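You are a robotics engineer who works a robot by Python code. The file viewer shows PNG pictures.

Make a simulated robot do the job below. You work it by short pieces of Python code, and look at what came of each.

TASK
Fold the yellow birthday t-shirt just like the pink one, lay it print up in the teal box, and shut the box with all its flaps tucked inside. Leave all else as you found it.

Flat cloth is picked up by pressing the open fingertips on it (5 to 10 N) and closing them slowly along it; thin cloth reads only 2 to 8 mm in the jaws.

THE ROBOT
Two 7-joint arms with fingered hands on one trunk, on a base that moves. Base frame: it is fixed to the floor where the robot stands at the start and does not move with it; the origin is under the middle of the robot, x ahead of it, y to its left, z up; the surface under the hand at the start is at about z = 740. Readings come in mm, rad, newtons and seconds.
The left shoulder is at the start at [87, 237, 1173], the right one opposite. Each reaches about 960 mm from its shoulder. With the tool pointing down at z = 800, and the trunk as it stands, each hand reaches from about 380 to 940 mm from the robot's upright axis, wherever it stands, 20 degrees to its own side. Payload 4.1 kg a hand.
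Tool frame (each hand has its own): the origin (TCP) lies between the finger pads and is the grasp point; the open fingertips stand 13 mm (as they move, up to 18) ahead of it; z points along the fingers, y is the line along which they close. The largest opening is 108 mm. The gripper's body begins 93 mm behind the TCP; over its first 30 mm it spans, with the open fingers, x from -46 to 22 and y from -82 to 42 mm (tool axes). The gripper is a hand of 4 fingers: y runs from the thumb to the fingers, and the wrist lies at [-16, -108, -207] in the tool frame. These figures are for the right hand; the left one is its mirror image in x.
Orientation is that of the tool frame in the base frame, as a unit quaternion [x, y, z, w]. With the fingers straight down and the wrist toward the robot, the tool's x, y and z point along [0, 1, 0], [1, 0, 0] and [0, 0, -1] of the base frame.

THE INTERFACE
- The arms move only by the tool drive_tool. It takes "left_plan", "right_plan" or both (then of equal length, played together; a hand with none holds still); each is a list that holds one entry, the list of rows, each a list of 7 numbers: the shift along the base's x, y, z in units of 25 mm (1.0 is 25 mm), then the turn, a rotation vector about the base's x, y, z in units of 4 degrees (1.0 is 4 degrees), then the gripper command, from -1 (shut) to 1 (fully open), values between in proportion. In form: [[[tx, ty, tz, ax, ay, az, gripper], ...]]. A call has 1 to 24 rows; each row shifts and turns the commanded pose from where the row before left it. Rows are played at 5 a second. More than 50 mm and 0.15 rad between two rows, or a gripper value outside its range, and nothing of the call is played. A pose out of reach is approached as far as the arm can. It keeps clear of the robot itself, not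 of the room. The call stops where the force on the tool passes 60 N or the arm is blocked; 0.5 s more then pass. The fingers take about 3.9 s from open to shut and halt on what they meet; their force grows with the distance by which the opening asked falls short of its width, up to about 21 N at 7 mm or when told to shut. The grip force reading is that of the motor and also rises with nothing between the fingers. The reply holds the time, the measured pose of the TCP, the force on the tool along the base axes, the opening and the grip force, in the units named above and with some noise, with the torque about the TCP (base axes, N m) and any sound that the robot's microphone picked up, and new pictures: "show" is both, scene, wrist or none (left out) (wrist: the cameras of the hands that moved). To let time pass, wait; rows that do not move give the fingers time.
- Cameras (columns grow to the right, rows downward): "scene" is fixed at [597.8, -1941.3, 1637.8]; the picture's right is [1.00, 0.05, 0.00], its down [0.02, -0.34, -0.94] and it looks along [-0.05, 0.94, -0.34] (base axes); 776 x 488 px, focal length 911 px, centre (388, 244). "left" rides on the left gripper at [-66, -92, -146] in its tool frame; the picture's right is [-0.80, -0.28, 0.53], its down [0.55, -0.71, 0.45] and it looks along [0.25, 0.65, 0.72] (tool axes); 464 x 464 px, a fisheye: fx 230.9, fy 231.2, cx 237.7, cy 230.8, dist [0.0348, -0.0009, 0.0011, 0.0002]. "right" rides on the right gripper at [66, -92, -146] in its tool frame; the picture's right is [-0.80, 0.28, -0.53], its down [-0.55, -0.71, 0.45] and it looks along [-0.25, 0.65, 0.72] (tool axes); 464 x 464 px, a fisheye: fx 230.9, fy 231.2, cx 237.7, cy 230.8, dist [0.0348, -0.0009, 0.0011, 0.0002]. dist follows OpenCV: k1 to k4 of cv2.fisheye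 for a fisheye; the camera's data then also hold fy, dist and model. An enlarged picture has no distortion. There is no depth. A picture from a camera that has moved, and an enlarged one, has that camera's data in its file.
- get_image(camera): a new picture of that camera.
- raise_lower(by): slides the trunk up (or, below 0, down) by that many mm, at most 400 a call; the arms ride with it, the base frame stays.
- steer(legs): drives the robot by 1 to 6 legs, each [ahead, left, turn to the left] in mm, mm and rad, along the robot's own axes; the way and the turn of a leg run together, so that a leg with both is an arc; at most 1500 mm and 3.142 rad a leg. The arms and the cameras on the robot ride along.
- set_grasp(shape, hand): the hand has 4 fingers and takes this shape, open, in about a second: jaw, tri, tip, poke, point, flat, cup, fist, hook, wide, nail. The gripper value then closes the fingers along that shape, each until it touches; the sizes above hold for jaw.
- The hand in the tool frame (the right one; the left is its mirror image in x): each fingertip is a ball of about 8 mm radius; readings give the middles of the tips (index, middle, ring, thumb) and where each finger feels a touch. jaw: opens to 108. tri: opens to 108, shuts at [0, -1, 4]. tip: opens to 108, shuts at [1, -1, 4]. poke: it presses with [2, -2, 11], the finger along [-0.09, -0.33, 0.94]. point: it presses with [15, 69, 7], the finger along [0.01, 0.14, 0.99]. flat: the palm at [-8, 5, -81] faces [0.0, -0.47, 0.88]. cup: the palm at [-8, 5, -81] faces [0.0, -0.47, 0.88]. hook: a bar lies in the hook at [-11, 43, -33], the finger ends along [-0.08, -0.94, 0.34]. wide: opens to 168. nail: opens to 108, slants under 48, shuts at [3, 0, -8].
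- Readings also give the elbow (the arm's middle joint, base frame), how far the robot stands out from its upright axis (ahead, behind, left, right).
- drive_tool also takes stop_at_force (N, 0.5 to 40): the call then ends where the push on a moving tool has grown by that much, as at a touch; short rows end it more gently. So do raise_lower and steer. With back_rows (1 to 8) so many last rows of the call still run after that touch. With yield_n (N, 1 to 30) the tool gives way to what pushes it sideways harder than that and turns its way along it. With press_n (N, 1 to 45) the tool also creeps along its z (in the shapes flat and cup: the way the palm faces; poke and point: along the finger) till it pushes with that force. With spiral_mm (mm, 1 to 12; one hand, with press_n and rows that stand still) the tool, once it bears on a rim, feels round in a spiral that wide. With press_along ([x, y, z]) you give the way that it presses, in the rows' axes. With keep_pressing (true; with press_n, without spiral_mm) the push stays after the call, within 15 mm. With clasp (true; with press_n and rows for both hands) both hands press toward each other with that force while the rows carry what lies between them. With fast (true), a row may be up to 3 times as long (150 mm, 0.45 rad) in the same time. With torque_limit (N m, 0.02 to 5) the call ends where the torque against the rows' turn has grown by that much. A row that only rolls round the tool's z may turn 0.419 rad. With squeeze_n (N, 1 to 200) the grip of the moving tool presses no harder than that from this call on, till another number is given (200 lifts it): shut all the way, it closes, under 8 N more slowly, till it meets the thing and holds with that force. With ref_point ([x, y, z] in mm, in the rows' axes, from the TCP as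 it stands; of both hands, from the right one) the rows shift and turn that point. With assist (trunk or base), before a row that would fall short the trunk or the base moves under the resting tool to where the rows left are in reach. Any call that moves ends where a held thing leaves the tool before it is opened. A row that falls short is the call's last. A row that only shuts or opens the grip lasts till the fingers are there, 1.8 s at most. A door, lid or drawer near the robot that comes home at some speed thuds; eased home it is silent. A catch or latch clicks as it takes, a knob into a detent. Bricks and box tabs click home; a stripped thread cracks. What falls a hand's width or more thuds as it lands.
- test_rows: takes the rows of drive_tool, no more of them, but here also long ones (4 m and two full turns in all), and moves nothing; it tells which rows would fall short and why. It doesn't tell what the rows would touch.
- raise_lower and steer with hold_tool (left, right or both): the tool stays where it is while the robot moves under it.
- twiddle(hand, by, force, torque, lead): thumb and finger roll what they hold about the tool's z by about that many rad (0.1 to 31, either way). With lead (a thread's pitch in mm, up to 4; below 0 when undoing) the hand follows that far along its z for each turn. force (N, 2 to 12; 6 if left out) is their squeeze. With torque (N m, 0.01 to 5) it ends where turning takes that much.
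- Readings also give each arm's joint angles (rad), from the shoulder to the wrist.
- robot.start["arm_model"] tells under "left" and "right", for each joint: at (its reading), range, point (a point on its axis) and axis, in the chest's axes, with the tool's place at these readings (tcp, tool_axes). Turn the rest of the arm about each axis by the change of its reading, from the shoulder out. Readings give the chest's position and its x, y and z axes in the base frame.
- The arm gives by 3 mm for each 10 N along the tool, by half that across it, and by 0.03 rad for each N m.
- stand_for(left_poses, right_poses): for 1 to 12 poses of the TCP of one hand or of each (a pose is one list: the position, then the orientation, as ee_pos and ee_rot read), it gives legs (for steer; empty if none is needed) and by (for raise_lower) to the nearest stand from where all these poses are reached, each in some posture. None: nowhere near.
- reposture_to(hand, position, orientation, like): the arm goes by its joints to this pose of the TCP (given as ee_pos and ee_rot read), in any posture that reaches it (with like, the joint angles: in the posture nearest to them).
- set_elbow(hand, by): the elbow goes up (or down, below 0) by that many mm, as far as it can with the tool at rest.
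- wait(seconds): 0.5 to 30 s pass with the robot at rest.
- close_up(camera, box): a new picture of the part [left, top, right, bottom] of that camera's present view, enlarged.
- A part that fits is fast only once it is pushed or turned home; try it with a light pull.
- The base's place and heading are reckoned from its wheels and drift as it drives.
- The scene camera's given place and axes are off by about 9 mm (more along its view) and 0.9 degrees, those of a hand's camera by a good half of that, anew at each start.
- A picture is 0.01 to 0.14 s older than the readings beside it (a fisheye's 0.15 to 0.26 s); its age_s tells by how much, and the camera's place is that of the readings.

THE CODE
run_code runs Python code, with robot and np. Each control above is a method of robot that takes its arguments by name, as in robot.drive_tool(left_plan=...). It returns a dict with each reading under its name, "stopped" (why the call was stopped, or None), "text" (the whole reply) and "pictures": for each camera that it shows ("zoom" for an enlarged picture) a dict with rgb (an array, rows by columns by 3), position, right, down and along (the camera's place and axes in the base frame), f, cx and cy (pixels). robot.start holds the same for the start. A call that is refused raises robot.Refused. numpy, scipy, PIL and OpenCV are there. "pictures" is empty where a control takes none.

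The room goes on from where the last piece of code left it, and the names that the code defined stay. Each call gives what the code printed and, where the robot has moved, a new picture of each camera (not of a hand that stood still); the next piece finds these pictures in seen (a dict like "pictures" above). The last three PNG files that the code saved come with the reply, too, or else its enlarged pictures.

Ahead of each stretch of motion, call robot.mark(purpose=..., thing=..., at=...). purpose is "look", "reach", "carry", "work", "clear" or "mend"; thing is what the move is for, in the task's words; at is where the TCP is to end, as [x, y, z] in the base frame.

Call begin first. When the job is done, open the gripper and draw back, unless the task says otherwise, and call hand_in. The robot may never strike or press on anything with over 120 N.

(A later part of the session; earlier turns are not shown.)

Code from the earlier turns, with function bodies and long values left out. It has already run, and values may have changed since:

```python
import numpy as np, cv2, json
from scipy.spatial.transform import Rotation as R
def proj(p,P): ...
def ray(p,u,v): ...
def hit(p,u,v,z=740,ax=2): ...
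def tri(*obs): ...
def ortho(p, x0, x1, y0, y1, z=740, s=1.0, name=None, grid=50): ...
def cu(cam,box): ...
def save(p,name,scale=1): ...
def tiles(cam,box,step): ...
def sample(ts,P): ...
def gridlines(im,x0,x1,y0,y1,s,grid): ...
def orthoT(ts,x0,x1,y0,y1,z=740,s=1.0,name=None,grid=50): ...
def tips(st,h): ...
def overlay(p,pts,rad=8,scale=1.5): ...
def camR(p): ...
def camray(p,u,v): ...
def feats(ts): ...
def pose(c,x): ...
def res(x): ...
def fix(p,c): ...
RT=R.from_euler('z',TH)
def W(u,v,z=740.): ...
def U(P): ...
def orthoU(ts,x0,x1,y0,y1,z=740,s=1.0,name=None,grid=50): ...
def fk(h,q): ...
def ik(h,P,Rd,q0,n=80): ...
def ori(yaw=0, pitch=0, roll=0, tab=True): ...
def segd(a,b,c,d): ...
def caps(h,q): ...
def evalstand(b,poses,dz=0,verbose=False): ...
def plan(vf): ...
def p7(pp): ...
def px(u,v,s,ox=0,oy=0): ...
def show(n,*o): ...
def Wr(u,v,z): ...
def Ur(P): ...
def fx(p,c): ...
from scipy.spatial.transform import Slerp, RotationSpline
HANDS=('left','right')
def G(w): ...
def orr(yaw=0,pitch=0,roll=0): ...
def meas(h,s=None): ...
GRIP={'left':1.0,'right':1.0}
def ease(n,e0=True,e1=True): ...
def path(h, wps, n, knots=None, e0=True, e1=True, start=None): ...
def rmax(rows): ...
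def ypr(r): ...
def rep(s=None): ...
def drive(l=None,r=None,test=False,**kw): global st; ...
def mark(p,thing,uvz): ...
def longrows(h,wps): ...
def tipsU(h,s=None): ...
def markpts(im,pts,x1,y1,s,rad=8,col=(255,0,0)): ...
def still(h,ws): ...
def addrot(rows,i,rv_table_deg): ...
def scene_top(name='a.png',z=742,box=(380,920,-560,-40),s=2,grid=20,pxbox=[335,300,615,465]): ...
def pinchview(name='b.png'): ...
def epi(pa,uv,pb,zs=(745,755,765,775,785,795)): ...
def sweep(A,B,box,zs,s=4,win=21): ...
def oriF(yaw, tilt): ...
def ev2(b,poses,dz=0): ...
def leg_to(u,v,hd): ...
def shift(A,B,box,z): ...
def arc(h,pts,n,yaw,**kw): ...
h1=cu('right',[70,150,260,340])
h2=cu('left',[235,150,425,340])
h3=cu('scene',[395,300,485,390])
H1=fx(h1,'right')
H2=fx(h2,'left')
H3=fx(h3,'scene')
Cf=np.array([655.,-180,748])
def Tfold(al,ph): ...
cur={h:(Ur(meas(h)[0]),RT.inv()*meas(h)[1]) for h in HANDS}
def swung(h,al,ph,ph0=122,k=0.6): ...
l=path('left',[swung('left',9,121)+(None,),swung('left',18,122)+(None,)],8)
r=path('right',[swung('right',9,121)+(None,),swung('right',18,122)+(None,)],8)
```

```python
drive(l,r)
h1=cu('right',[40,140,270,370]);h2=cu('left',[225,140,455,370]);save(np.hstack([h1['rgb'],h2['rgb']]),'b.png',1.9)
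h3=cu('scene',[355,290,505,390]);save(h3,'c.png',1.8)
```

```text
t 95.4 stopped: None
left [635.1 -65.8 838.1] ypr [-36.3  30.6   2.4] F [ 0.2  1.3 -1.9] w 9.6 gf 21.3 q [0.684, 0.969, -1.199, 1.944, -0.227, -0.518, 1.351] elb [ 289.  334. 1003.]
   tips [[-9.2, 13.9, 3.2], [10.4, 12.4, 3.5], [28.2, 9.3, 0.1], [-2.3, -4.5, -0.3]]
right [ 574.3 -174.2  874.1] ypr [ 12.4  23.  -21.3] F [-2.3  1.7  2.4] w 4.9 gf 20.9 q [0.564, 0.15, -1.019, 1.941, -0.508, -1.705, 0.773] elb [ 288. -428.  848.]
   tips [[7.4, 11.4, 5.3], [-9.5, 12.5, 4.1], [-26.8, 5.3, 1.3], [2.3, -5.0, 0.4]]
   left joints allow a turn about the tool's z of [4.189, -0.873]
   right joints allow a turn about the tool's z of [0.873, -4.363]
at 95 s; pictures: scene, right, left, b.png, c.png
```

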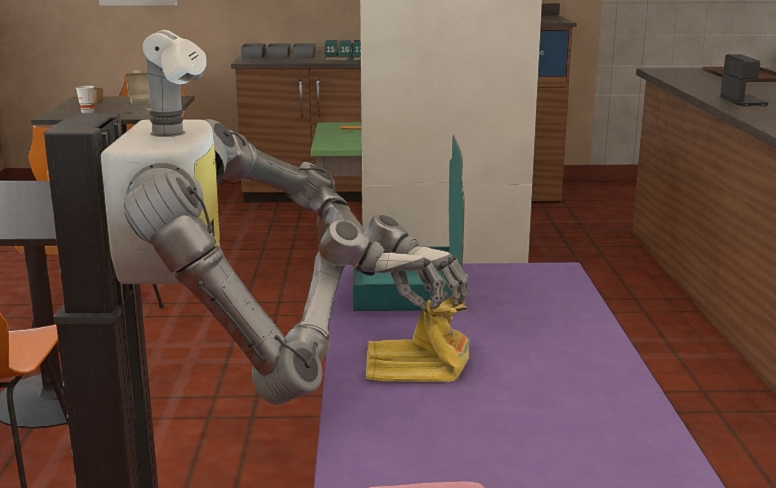

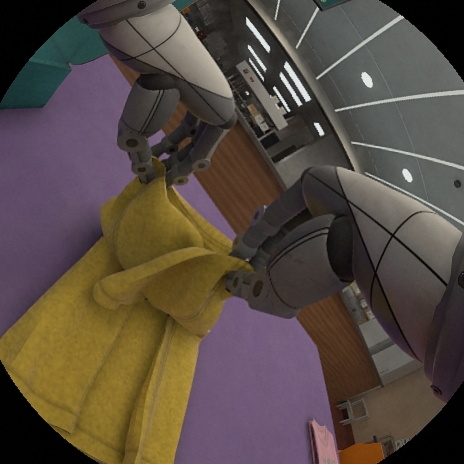

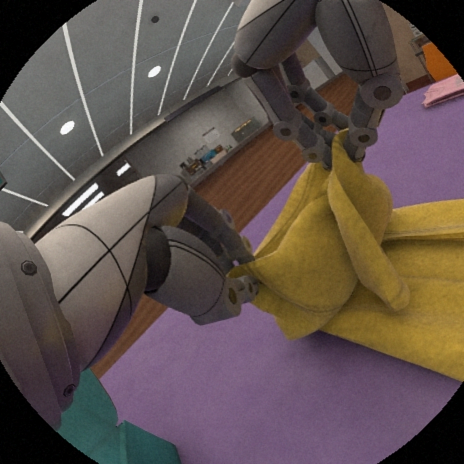

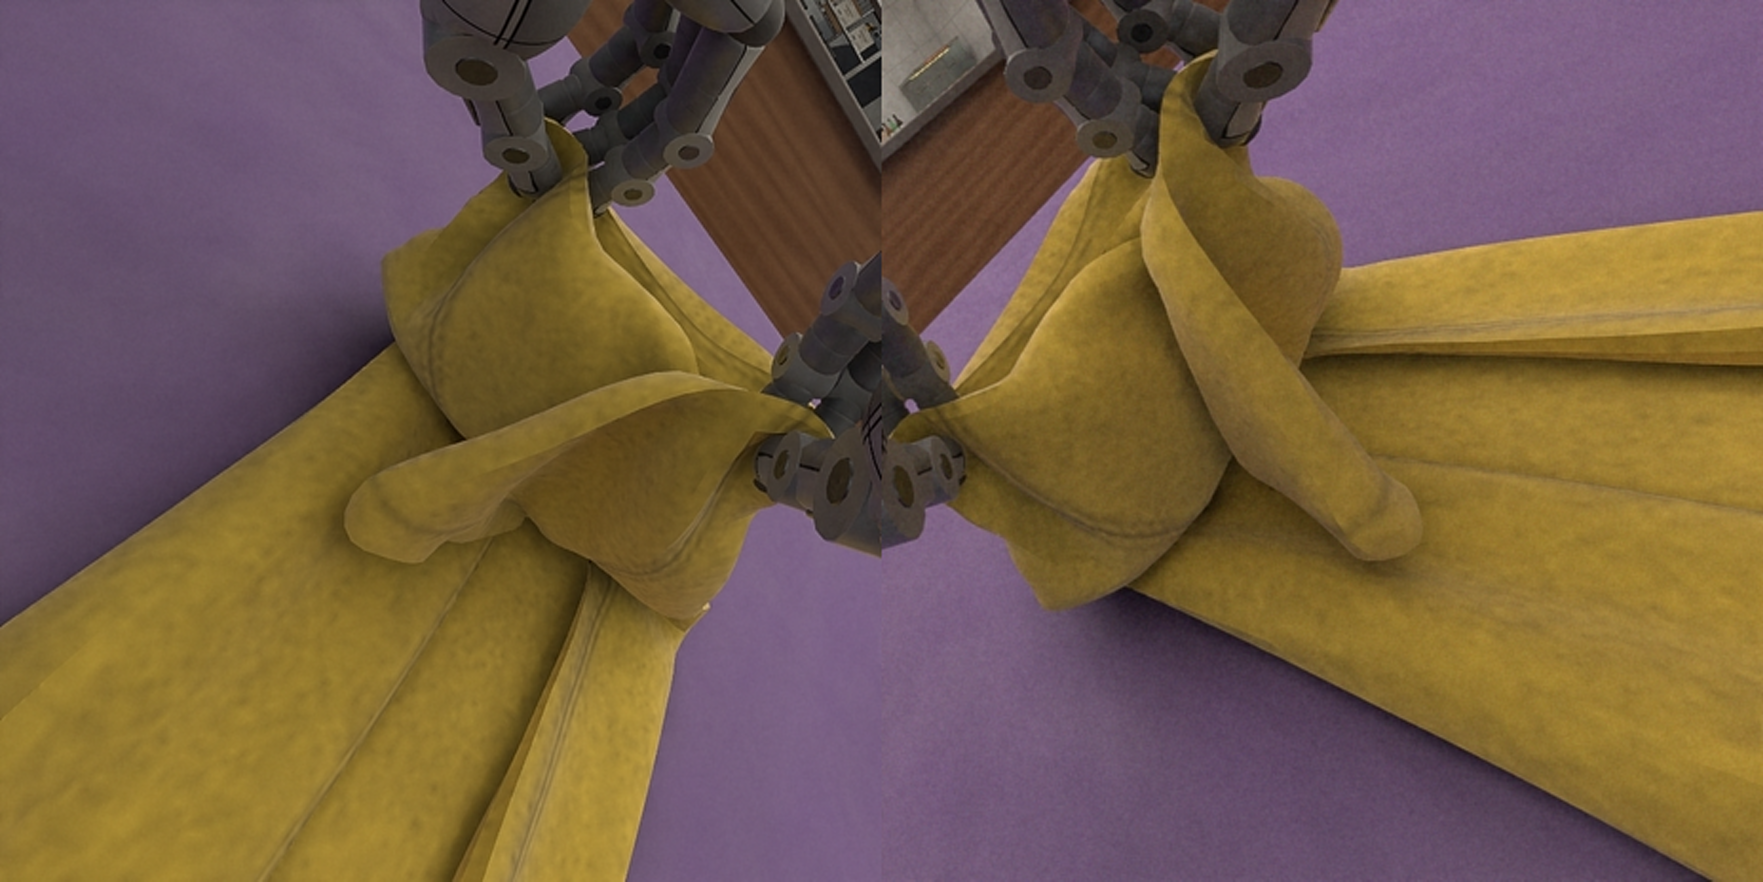

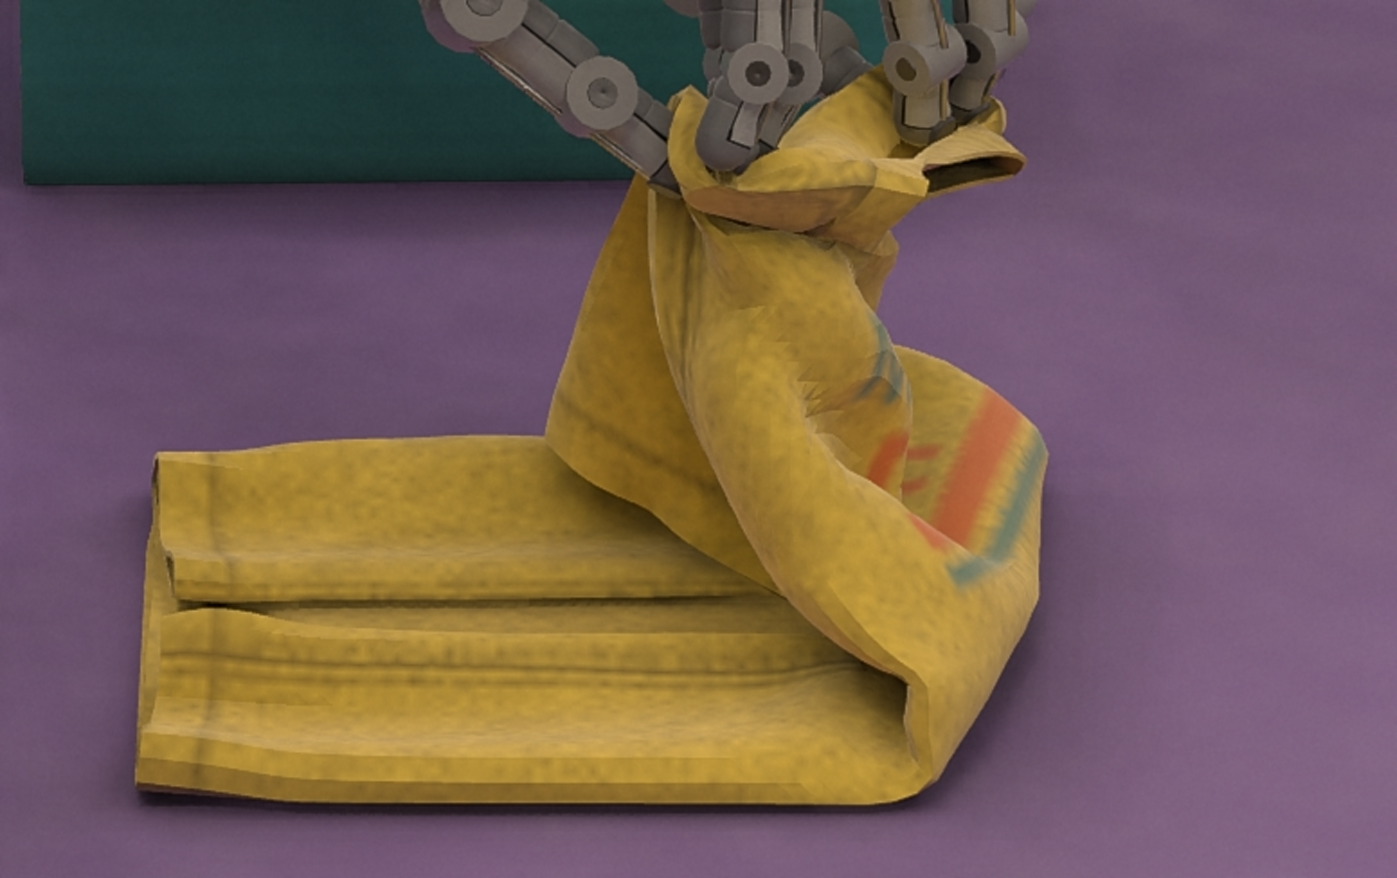

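```python
kn=[0.17,0.55,0.84,1]
def blend(h,yaw,t,f): 
    return Slerp([0,1],R.concatenate([meas(h)[1],oriF(yaw,t)]))(f)
l=path('left',[((615,-70,833),blend('left',-22,32,0.15),None),((556,-99,820),blend('left',-22,36,0.7),None),((521,-114,803),oriF(-22,40),None),((507,-117,793),oriF(-22,42),None)],14,knots=kn)
r=path('right',[((564,-180,856),blend('right',22,32,0.15),None),((536,-224,824),blend('right',22,36,0.7),None),((514,-243,803),oriF(22,40),None),((503,-246,793),oriF(22,42),None)],14,knots=kn)
t=drive(l,r,test=True)
if 'every row is in reach' in t['text']: drive(l,r)
h1=cu('right',[60,140,290,370]);h2=cu('left',[205,140,435,370]);save(np.hstack([h1['rgb'],h2['rgb']]),'b.png',1.9)
h3=cu('scene',[345,300,495,395]);save(h3,'c.png',1.8)
```

```text
[(np.float64(15.4), np.float64(0.042)), (np.float64(14.5), np.float64(0.043))]
every row is in reach
left fingertips at the last pose, as now bent (base frame): [[526.0, -97.0, 796.0], [530.0, -79.0, 801.0], [528.0, -61.0, 806.0], [512.0, -85.0, 790.0]]
right fingertips at the last pose, as now bent (base frame): [[529.0, -201.0, 794.0], [536.0, -217.0, 799.0], [535.0, -236.0, 802.0], [518.0, -214.0, 788.0]]
t 99.4 stopped: None
left [ 507.1 -117.1  793.1] ypr [-28.9  38.1  18.8] F [ 1.5  0.2 -1.7] w 9.3 gf 20.5 q [0.433, 0.682, -1.367, 2.077, -0.829, -1.216, 1.337] elb [234. 266. 883.]
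   tips [[-8.6, 13.1, 4.2], [8.9, 13.5, 4.9], [28.2, 9.3, 0.1], [-2.3, -4.5, -0.3]]
right [ 503.2 -247.   792.6] ypr [ 28.4  38.3 -18.4] F [-0.3  4.   0.3] w 4.9 gf 21.3 q [0.192, 0.581, -1.108, 2.075, -0.867, -1.016, 1.126] elb [ 152. -601.  838.]
   tips [[7.4, 11.4, 5.3], [-9.5, 12.5, 4.1], [-26.8, 5.3, 1.3], [2.3, -5.0, 0.4]]
   left joints allow a turn about the tool's z of [2.967, -0.873]
   right joints allow a turn about the tool's z of [0.873, -3.142]
at 99 s; pictures: scene, right, left, b.png, c.png
```

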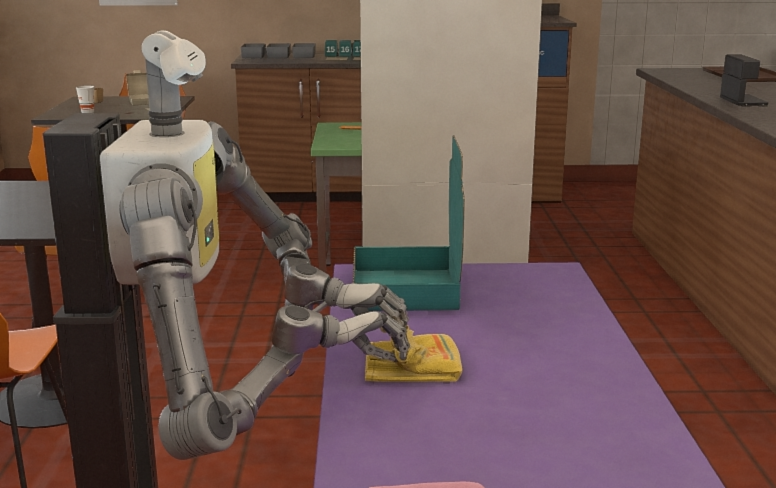

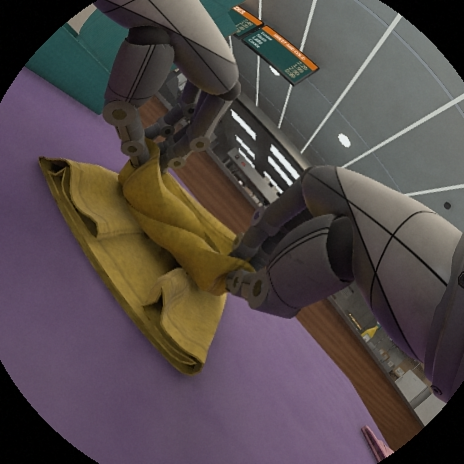

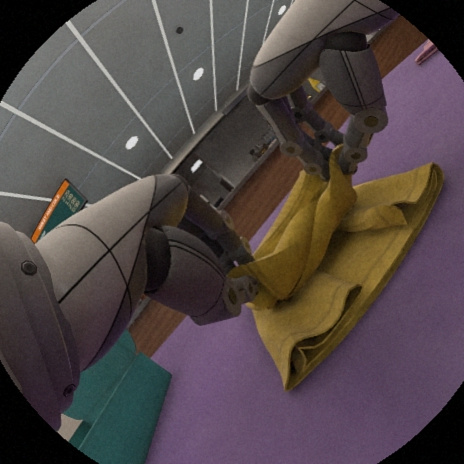

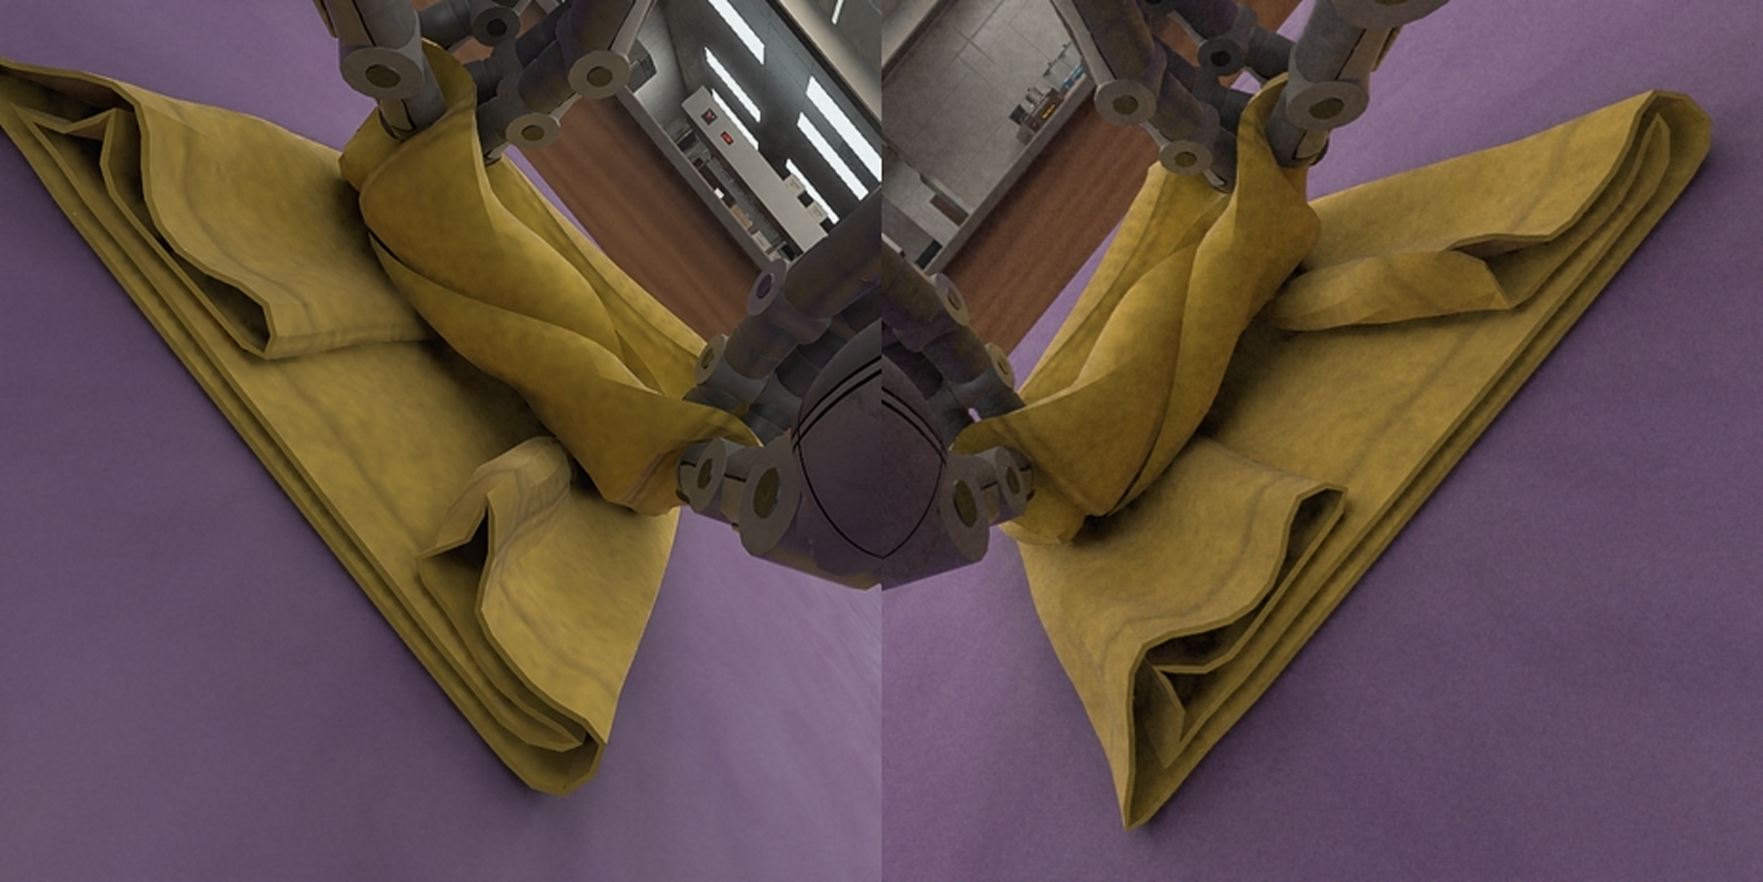

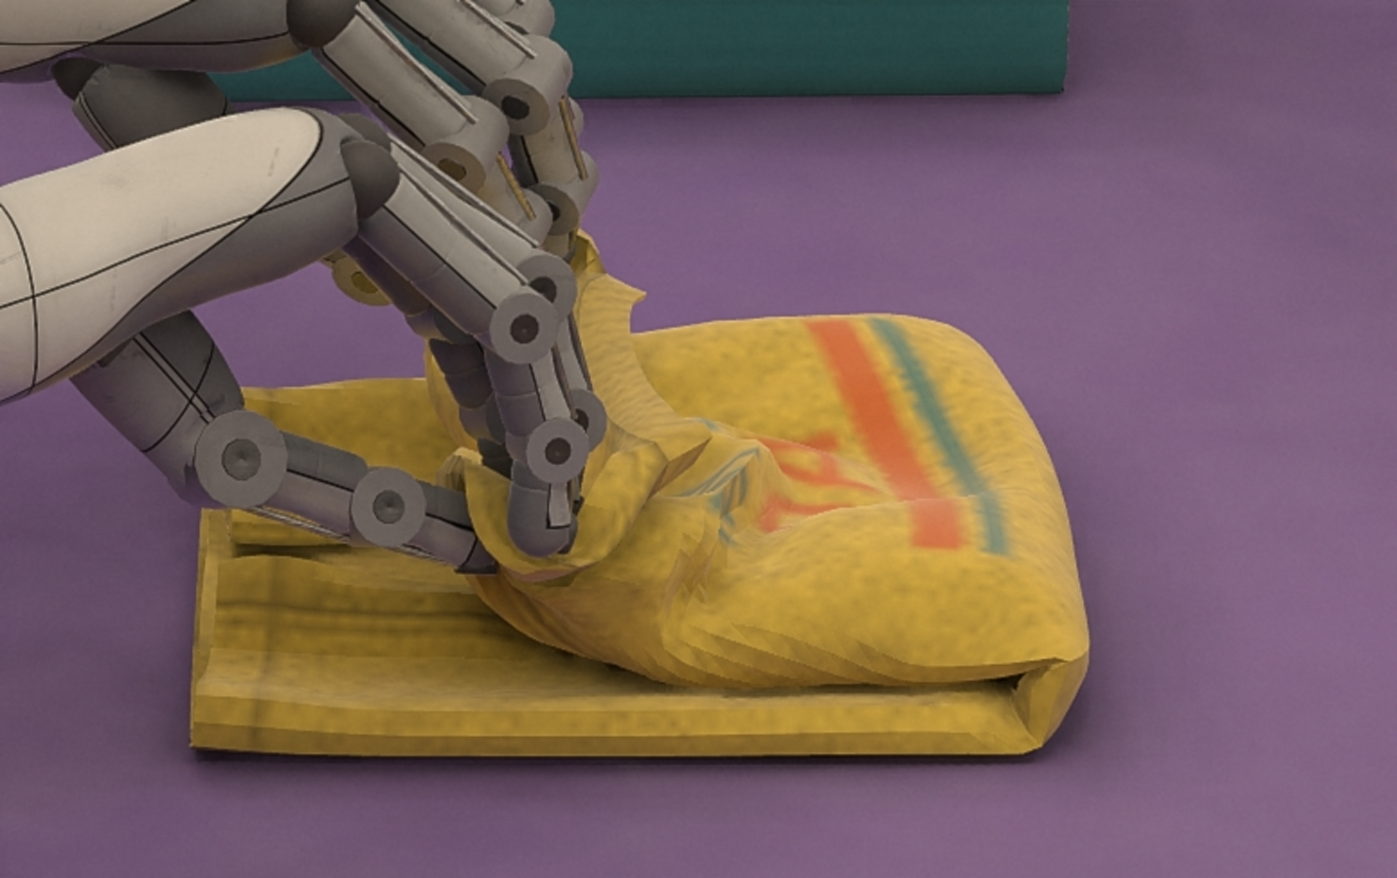

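```python
mark('clear','yellow birthday t-shirt',(445,-246,790))
ws=[15,22,27]
l=still('left',ws);r=still('right',ws)
GRIP['left']=GRIP['right']=G(27)
l+=arc('left',[((480,-115,790),38,28),((450,-113,789),30,28)],7,-22)
r+=arc('right',[((476,-248,790),38,28),((446,-250,789),30,28)],7,22)
t=drive(l,r,test=True)
if 'every row is in reach' in t['text']: drive(l,r)
h1=cu('right',[60,140,290,370]);h2=cu('left',[205,140,435,370]);save(np.hstack([h1['rgb'],h2['rgb']]),'b.png',1.9)
h3=cu('scene',[335,300,485,395]);save(h3,'c.png',1.8)
```

```text
[(np.float64(11.7), np.float64(0.043)), (np.float64(11.7), np.float64(0.043))]
every row is in reach
left fingertips at the last pose, as now bent (base frame): [[469.0, -96.0, 790.0], [473.0, -80.0, 793.0], [473.0, -61.0, 798.0], [454.0, -85.0, 787.0]]
right fingertips at the last pose, as now bent (base frame): [[473.0, -209.0, 788.0], [480.0, -225.0, 793.0], [480.0, -243.0, 796.0], [461.0, -221.0, 785.0]]
t 102.9 stopped: None
left [ 450.1 -112.9  789. ] ypr [-25.3  27.6  12.4] F [ 1.5 -0.1 -1.9] w 27.8 gf 0.1 q [0.394, 0.691, -1.398, 2.26, -0.644, -1.353, 1.223] elb [218. 271. 880.]
   tips [[-9.3, 22.6, 4.2], [10.7, 20.7, 3.7], [27.0, 21.7, 0.7], [0.7, -22.3, 2.6]]
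right [ 446.  -249.9  789.2] ypr [ 25.2  27.8 -12.3] F [1.  2.5 0.8] w 27.0 gf 0.2 q [0.147, 0.586, -1.152, 2.262, -0.661, -1.196, 0.963] elb [ 132. -604.  836.]
   tips [[8.6, 20.9, 3.8], [-9.4, 21.0, 4.1], [-27.2, 21.0, -0.2], [-1.3, -21.7, 3.0]]
   left joints allow a turn about the tool's z of [2.793, -0.873]
   right joints allow a turn about the tool's z of [0.698, -3.665]
at 103 s; pictures: scene, right, left, b.png, c.png
```

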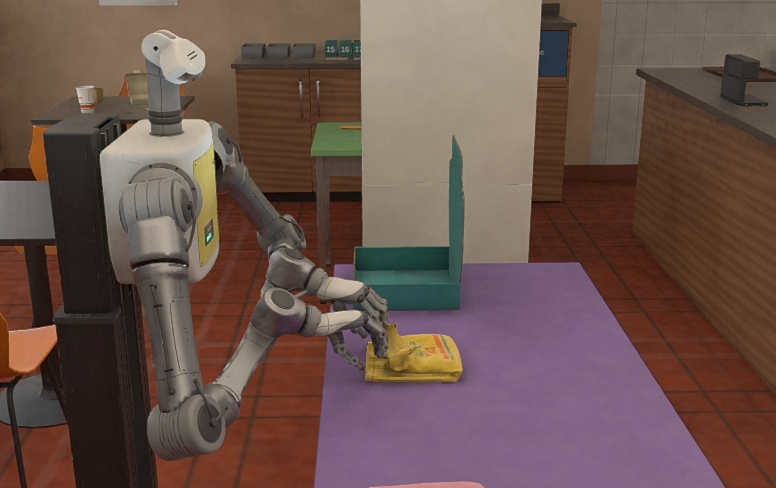

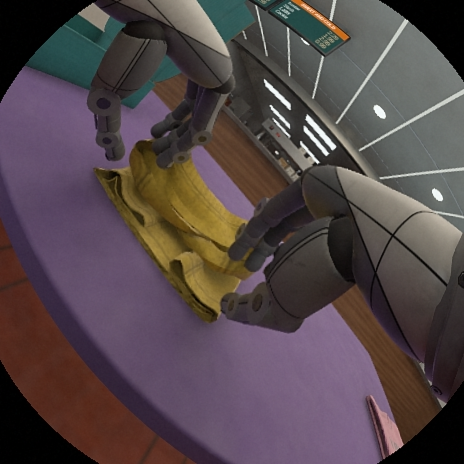

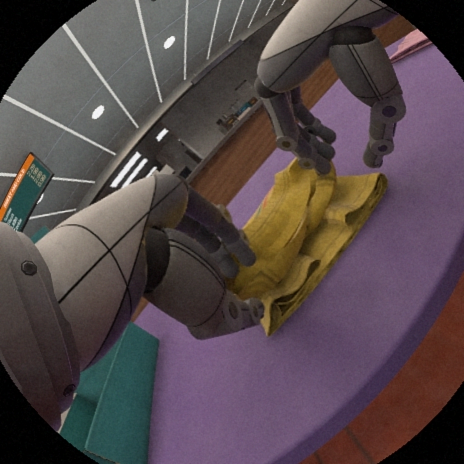

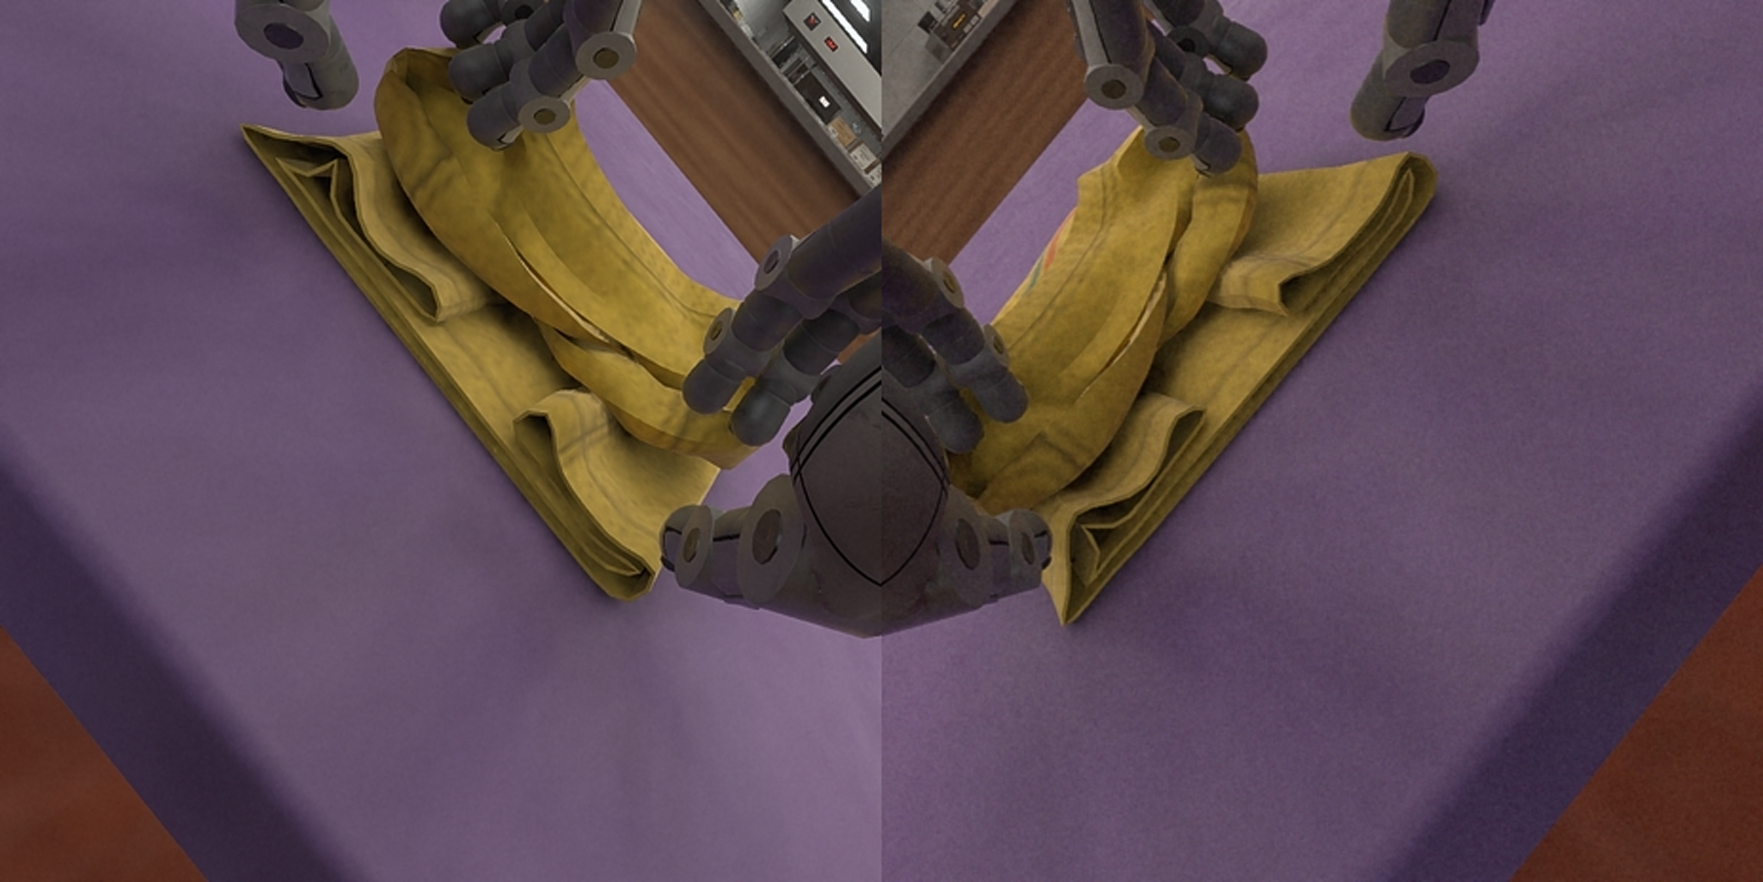

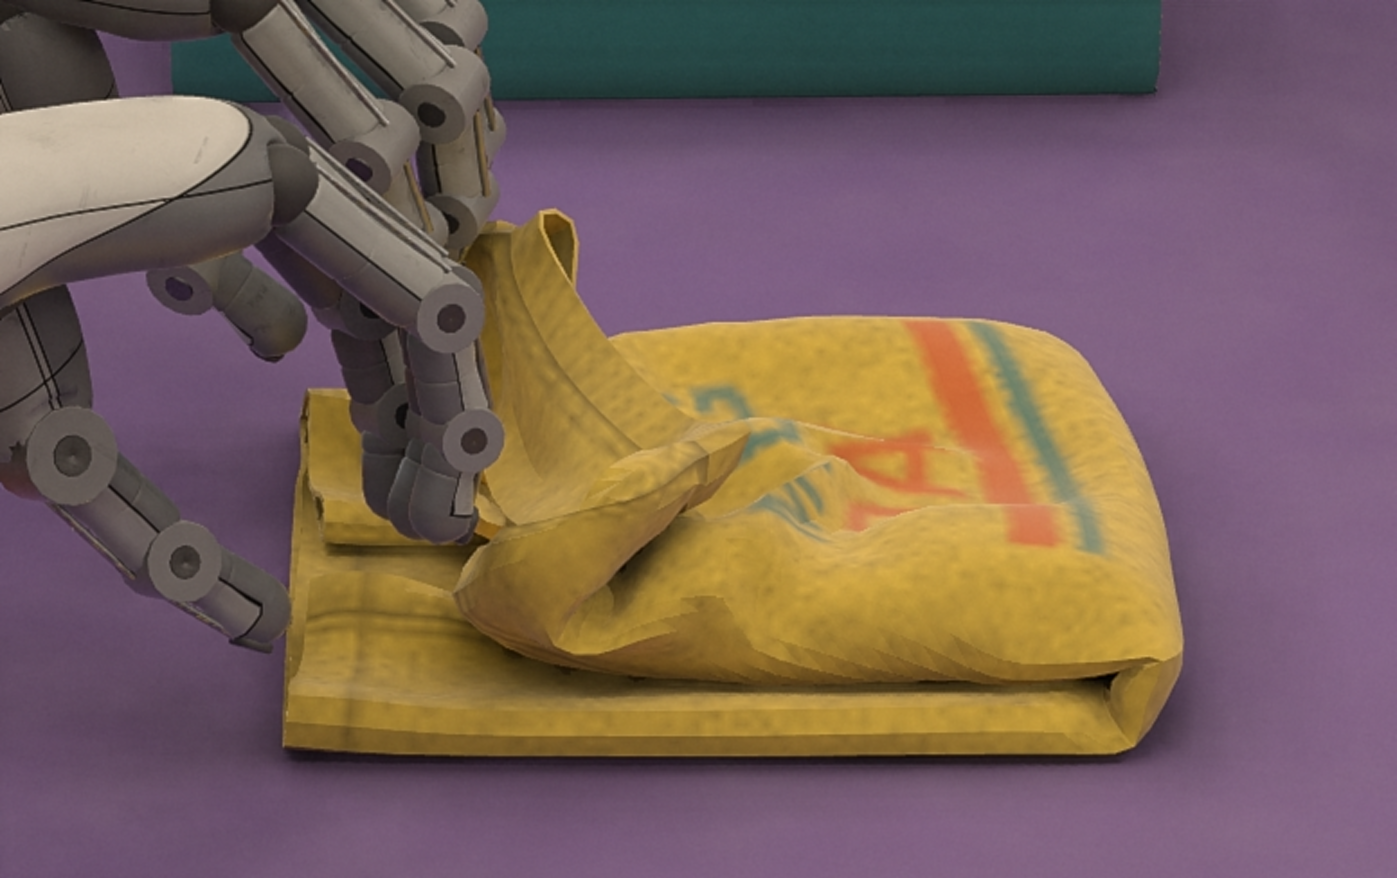

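```python
H1=fx(h1,'right');H2=fx(h2,'left');H3=fx(h3,'scene')
show('R collar tip',(H2,*px(1080,178,1.9,881.6)),(H3,*px(750,425,1.8)))
for n,uv,vs in[('L collar tip',(555,212),(-115,-125,-135)),('L shoulder',(490,225),(-90,-100,-110)),('R corner',(460,595),(-255,-265)),('neck mid',(640,385),(-170,-180)),('print hump',(760,420),(-180,-200)),('red L',(930,322),(-105,)),('red R',(1035,545),(-255,)),('apex R',(1183,660),(-265,))]:
    o=[]
    for v in vs:
        d=RT.inv().apply(ray(H3,*px(*uv,1.8)));p=U(H3['position']);o.append(np.round(p+d*(v-p[1])/d[1]))
    print(n,*o)
save(np.hstack([cu('right',[120,120,260,260])['rgb'],cu('left',[230,140,370,280])['rgb']]),'b.png',1.9)
```

```text
R collar tip [ 544.6 -223.   802. ] [0.6 0.6]
L collar tip [ 503. -115.  807.] [ 503. -125.  812.] [ 502. -135.  816.]
L shoulder [488. -90. 793.] [ 488. -100.  798.] [ 487. -110.  802.]
R corner [ 477. -255.  775.] [ 477. -265.  780.]
neck mid [ 521. -170.  787.] [ 521. -180.  792.]
print hump [ 549. -180.  782.] [ 548. -200.  792.]
red L [ 595. -105.  773.]
red R [ 608. -255.  786.]
apex R [ 641. -265.  761.]
at 103 s; pictures: b.png
```

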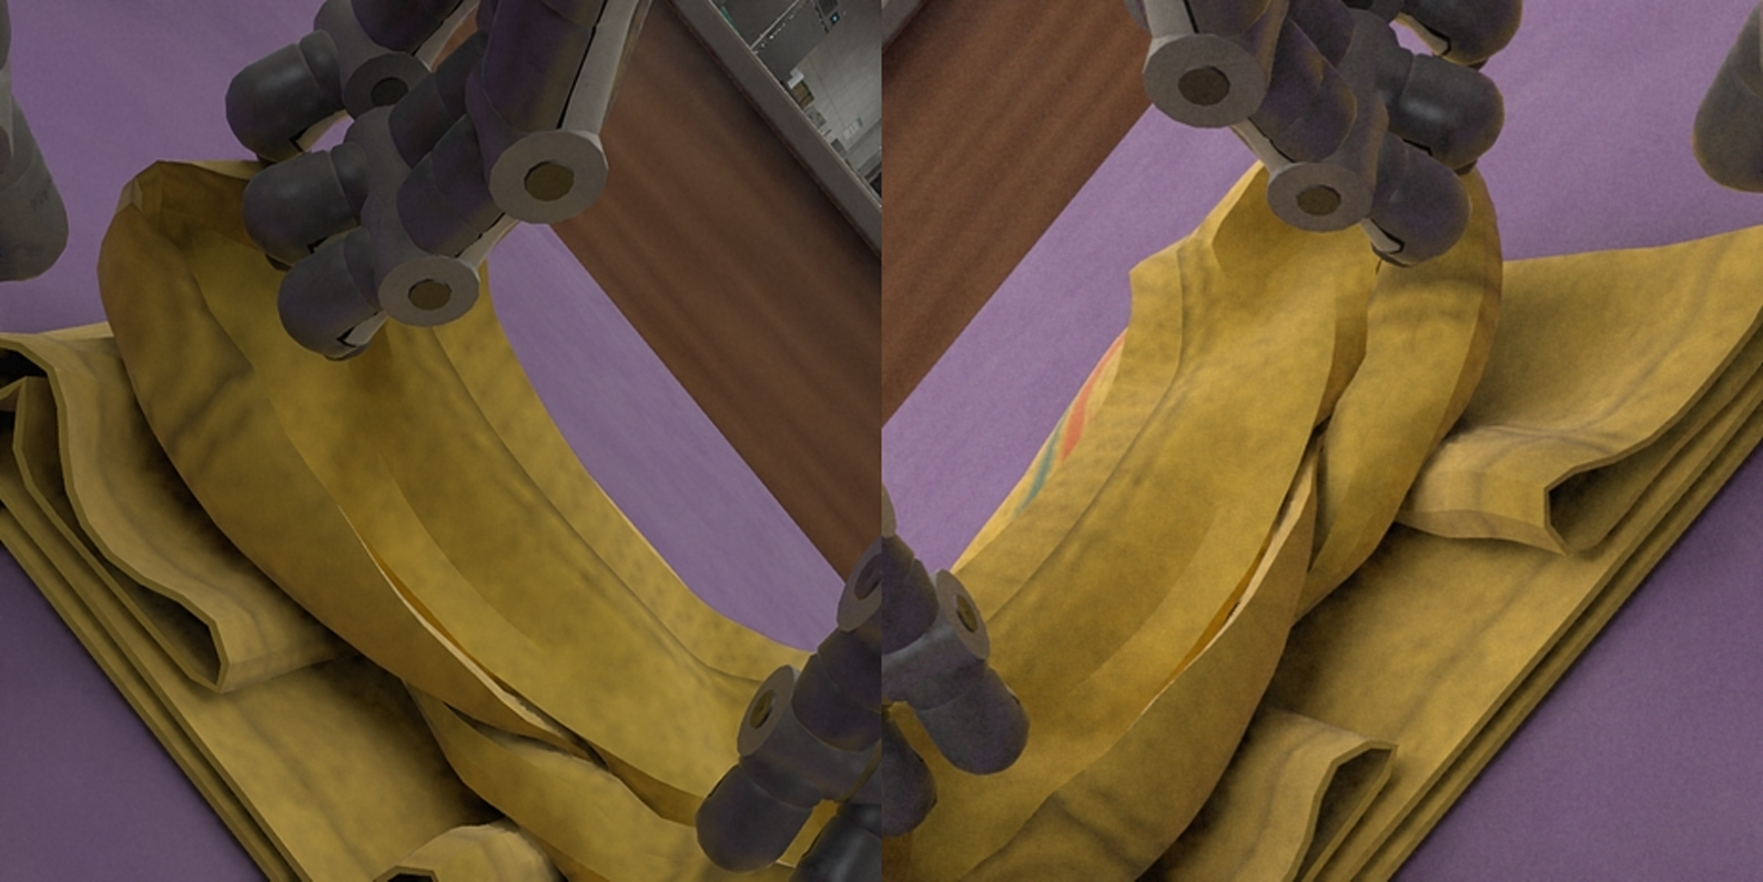

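```python
mark('work','yellow birthday t-shirt',(395,-247,777))
l=arc('left',[((452,-111,815),24,36),((480,-108,838),12,55),((508,-107,828),4,68),((505,-107,791),2,70)],14,-22,knots=[0.25,0.5,0.72,1])
r=arc('right',[((450,-249,813),24,36),((490,-247,838),12,55),((530,-246,828),4,68),((528,-245,798),2,70)],14,22,knots=[0.25,0.5,0.72,1])
t=drive(l,r,test=True)
def lr(h,pts,yaw):
    p,r=meas(h);rows=[]
    for q,tl in pts:
        P=Wr(*q);Q=oriF(yaw,tl); rows.append([float(a) for a in np.r_[(P-p)/25,np.degrees((Q*r.inv()).as_rotvec())/4,0]]);p,r=P,Q
    return rows
t2=drive(lr('left',[((505,-107,791),2),((395,-105,777),2)],-22),lr('right',[((528,-245,798),2),((395,-250,777),2)],22),test=True)
if 'every row is in reach' in t['text']: drive(l,r)
h1=cu('right',[60,140,290,370]);h2=cu('left',[205,140,435,370]);save(np.hstack([h1['rgb'],h2['rgb']]),'b.png',1.9)
h3=cu('scene',[335,300,485,395]);save(h3,'c.png',1.8)
```

```text
[(np.float64(14.0), np.float64(0.068)), (np.float64(18.2), np.float64(0.068))]
every row is in reach
left fingertips at the last pose, as now bent (base frame): [[531.0, -90.0, 787.0], [536.0, -71.0, 788.0], [542.0, -55.0, 791.0], [492.0, -67.0, 787.0]]
right fingertips at the last pose, as now bent (base frame): [[561.0, -192.0, 794.0], [569.0, -209.0, 795.0], [578.0, -224.0, 799.0], [527.0, -220.0, 794.0]]
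[(np.float64(110.9), np.float64(0.49)), (np.float64(134.7), np.float64(0.492))]
every row is in reach
left fingertips at the last pose, as now bent (base frame): [[421.0, -96.0, 773.0], [426.0, -78.0, 774.0], [432.0, -61.0, 777.0], [382.0, -73.0, 773.0]]
right fingertips at the last pose, as now bent (base frame): [[429.0, -208.0, 773.0], [437.0, -224.0, 774.0], [446.0, -239.0, 778.0], [395.0, -236.0, 773.0]]
t 106.3 stopped: None
left [ 504.9 -107.   790.6] ypr [-21.9   1.7   0.8] F [-0.3  1.1 -0.3] w 70.2 gf 0.0 q [0.611, 0.705, -1.134, 2.265, 0.241, -1.426, 1.093] elb [297. 263. 927.]
   tips [[-8.4, 41.8, 3.7], [8.4, 42.5, 4.1], [27.2, 43.4, 0.9], [4.9, -43.1, 2.7]]
right [ 527.8 -244.7  798.2] ypr [21.9  1.4 -0.7] F [0.2 1.7 1.3] w 71.3 gf 0.1 q [0.476, 0.504, -0.88, 2.19, 0.234, -1.527, 0.803] elb [ 265. -566.  868.]
   tips [[9.4, 41.7, 4.2], [-9.6, 42.2, 4.1], [-28.3, 42.4, -0.9], [-4.2, -43.1, 2.8]]
   left joints allow a turn about the tool's z of [4.189, -0.698]
   right joints allow a turn about the tool's z of [0.698, -4.363]
at 106 s; pictures: scene, right, left, b.png, c.png
```

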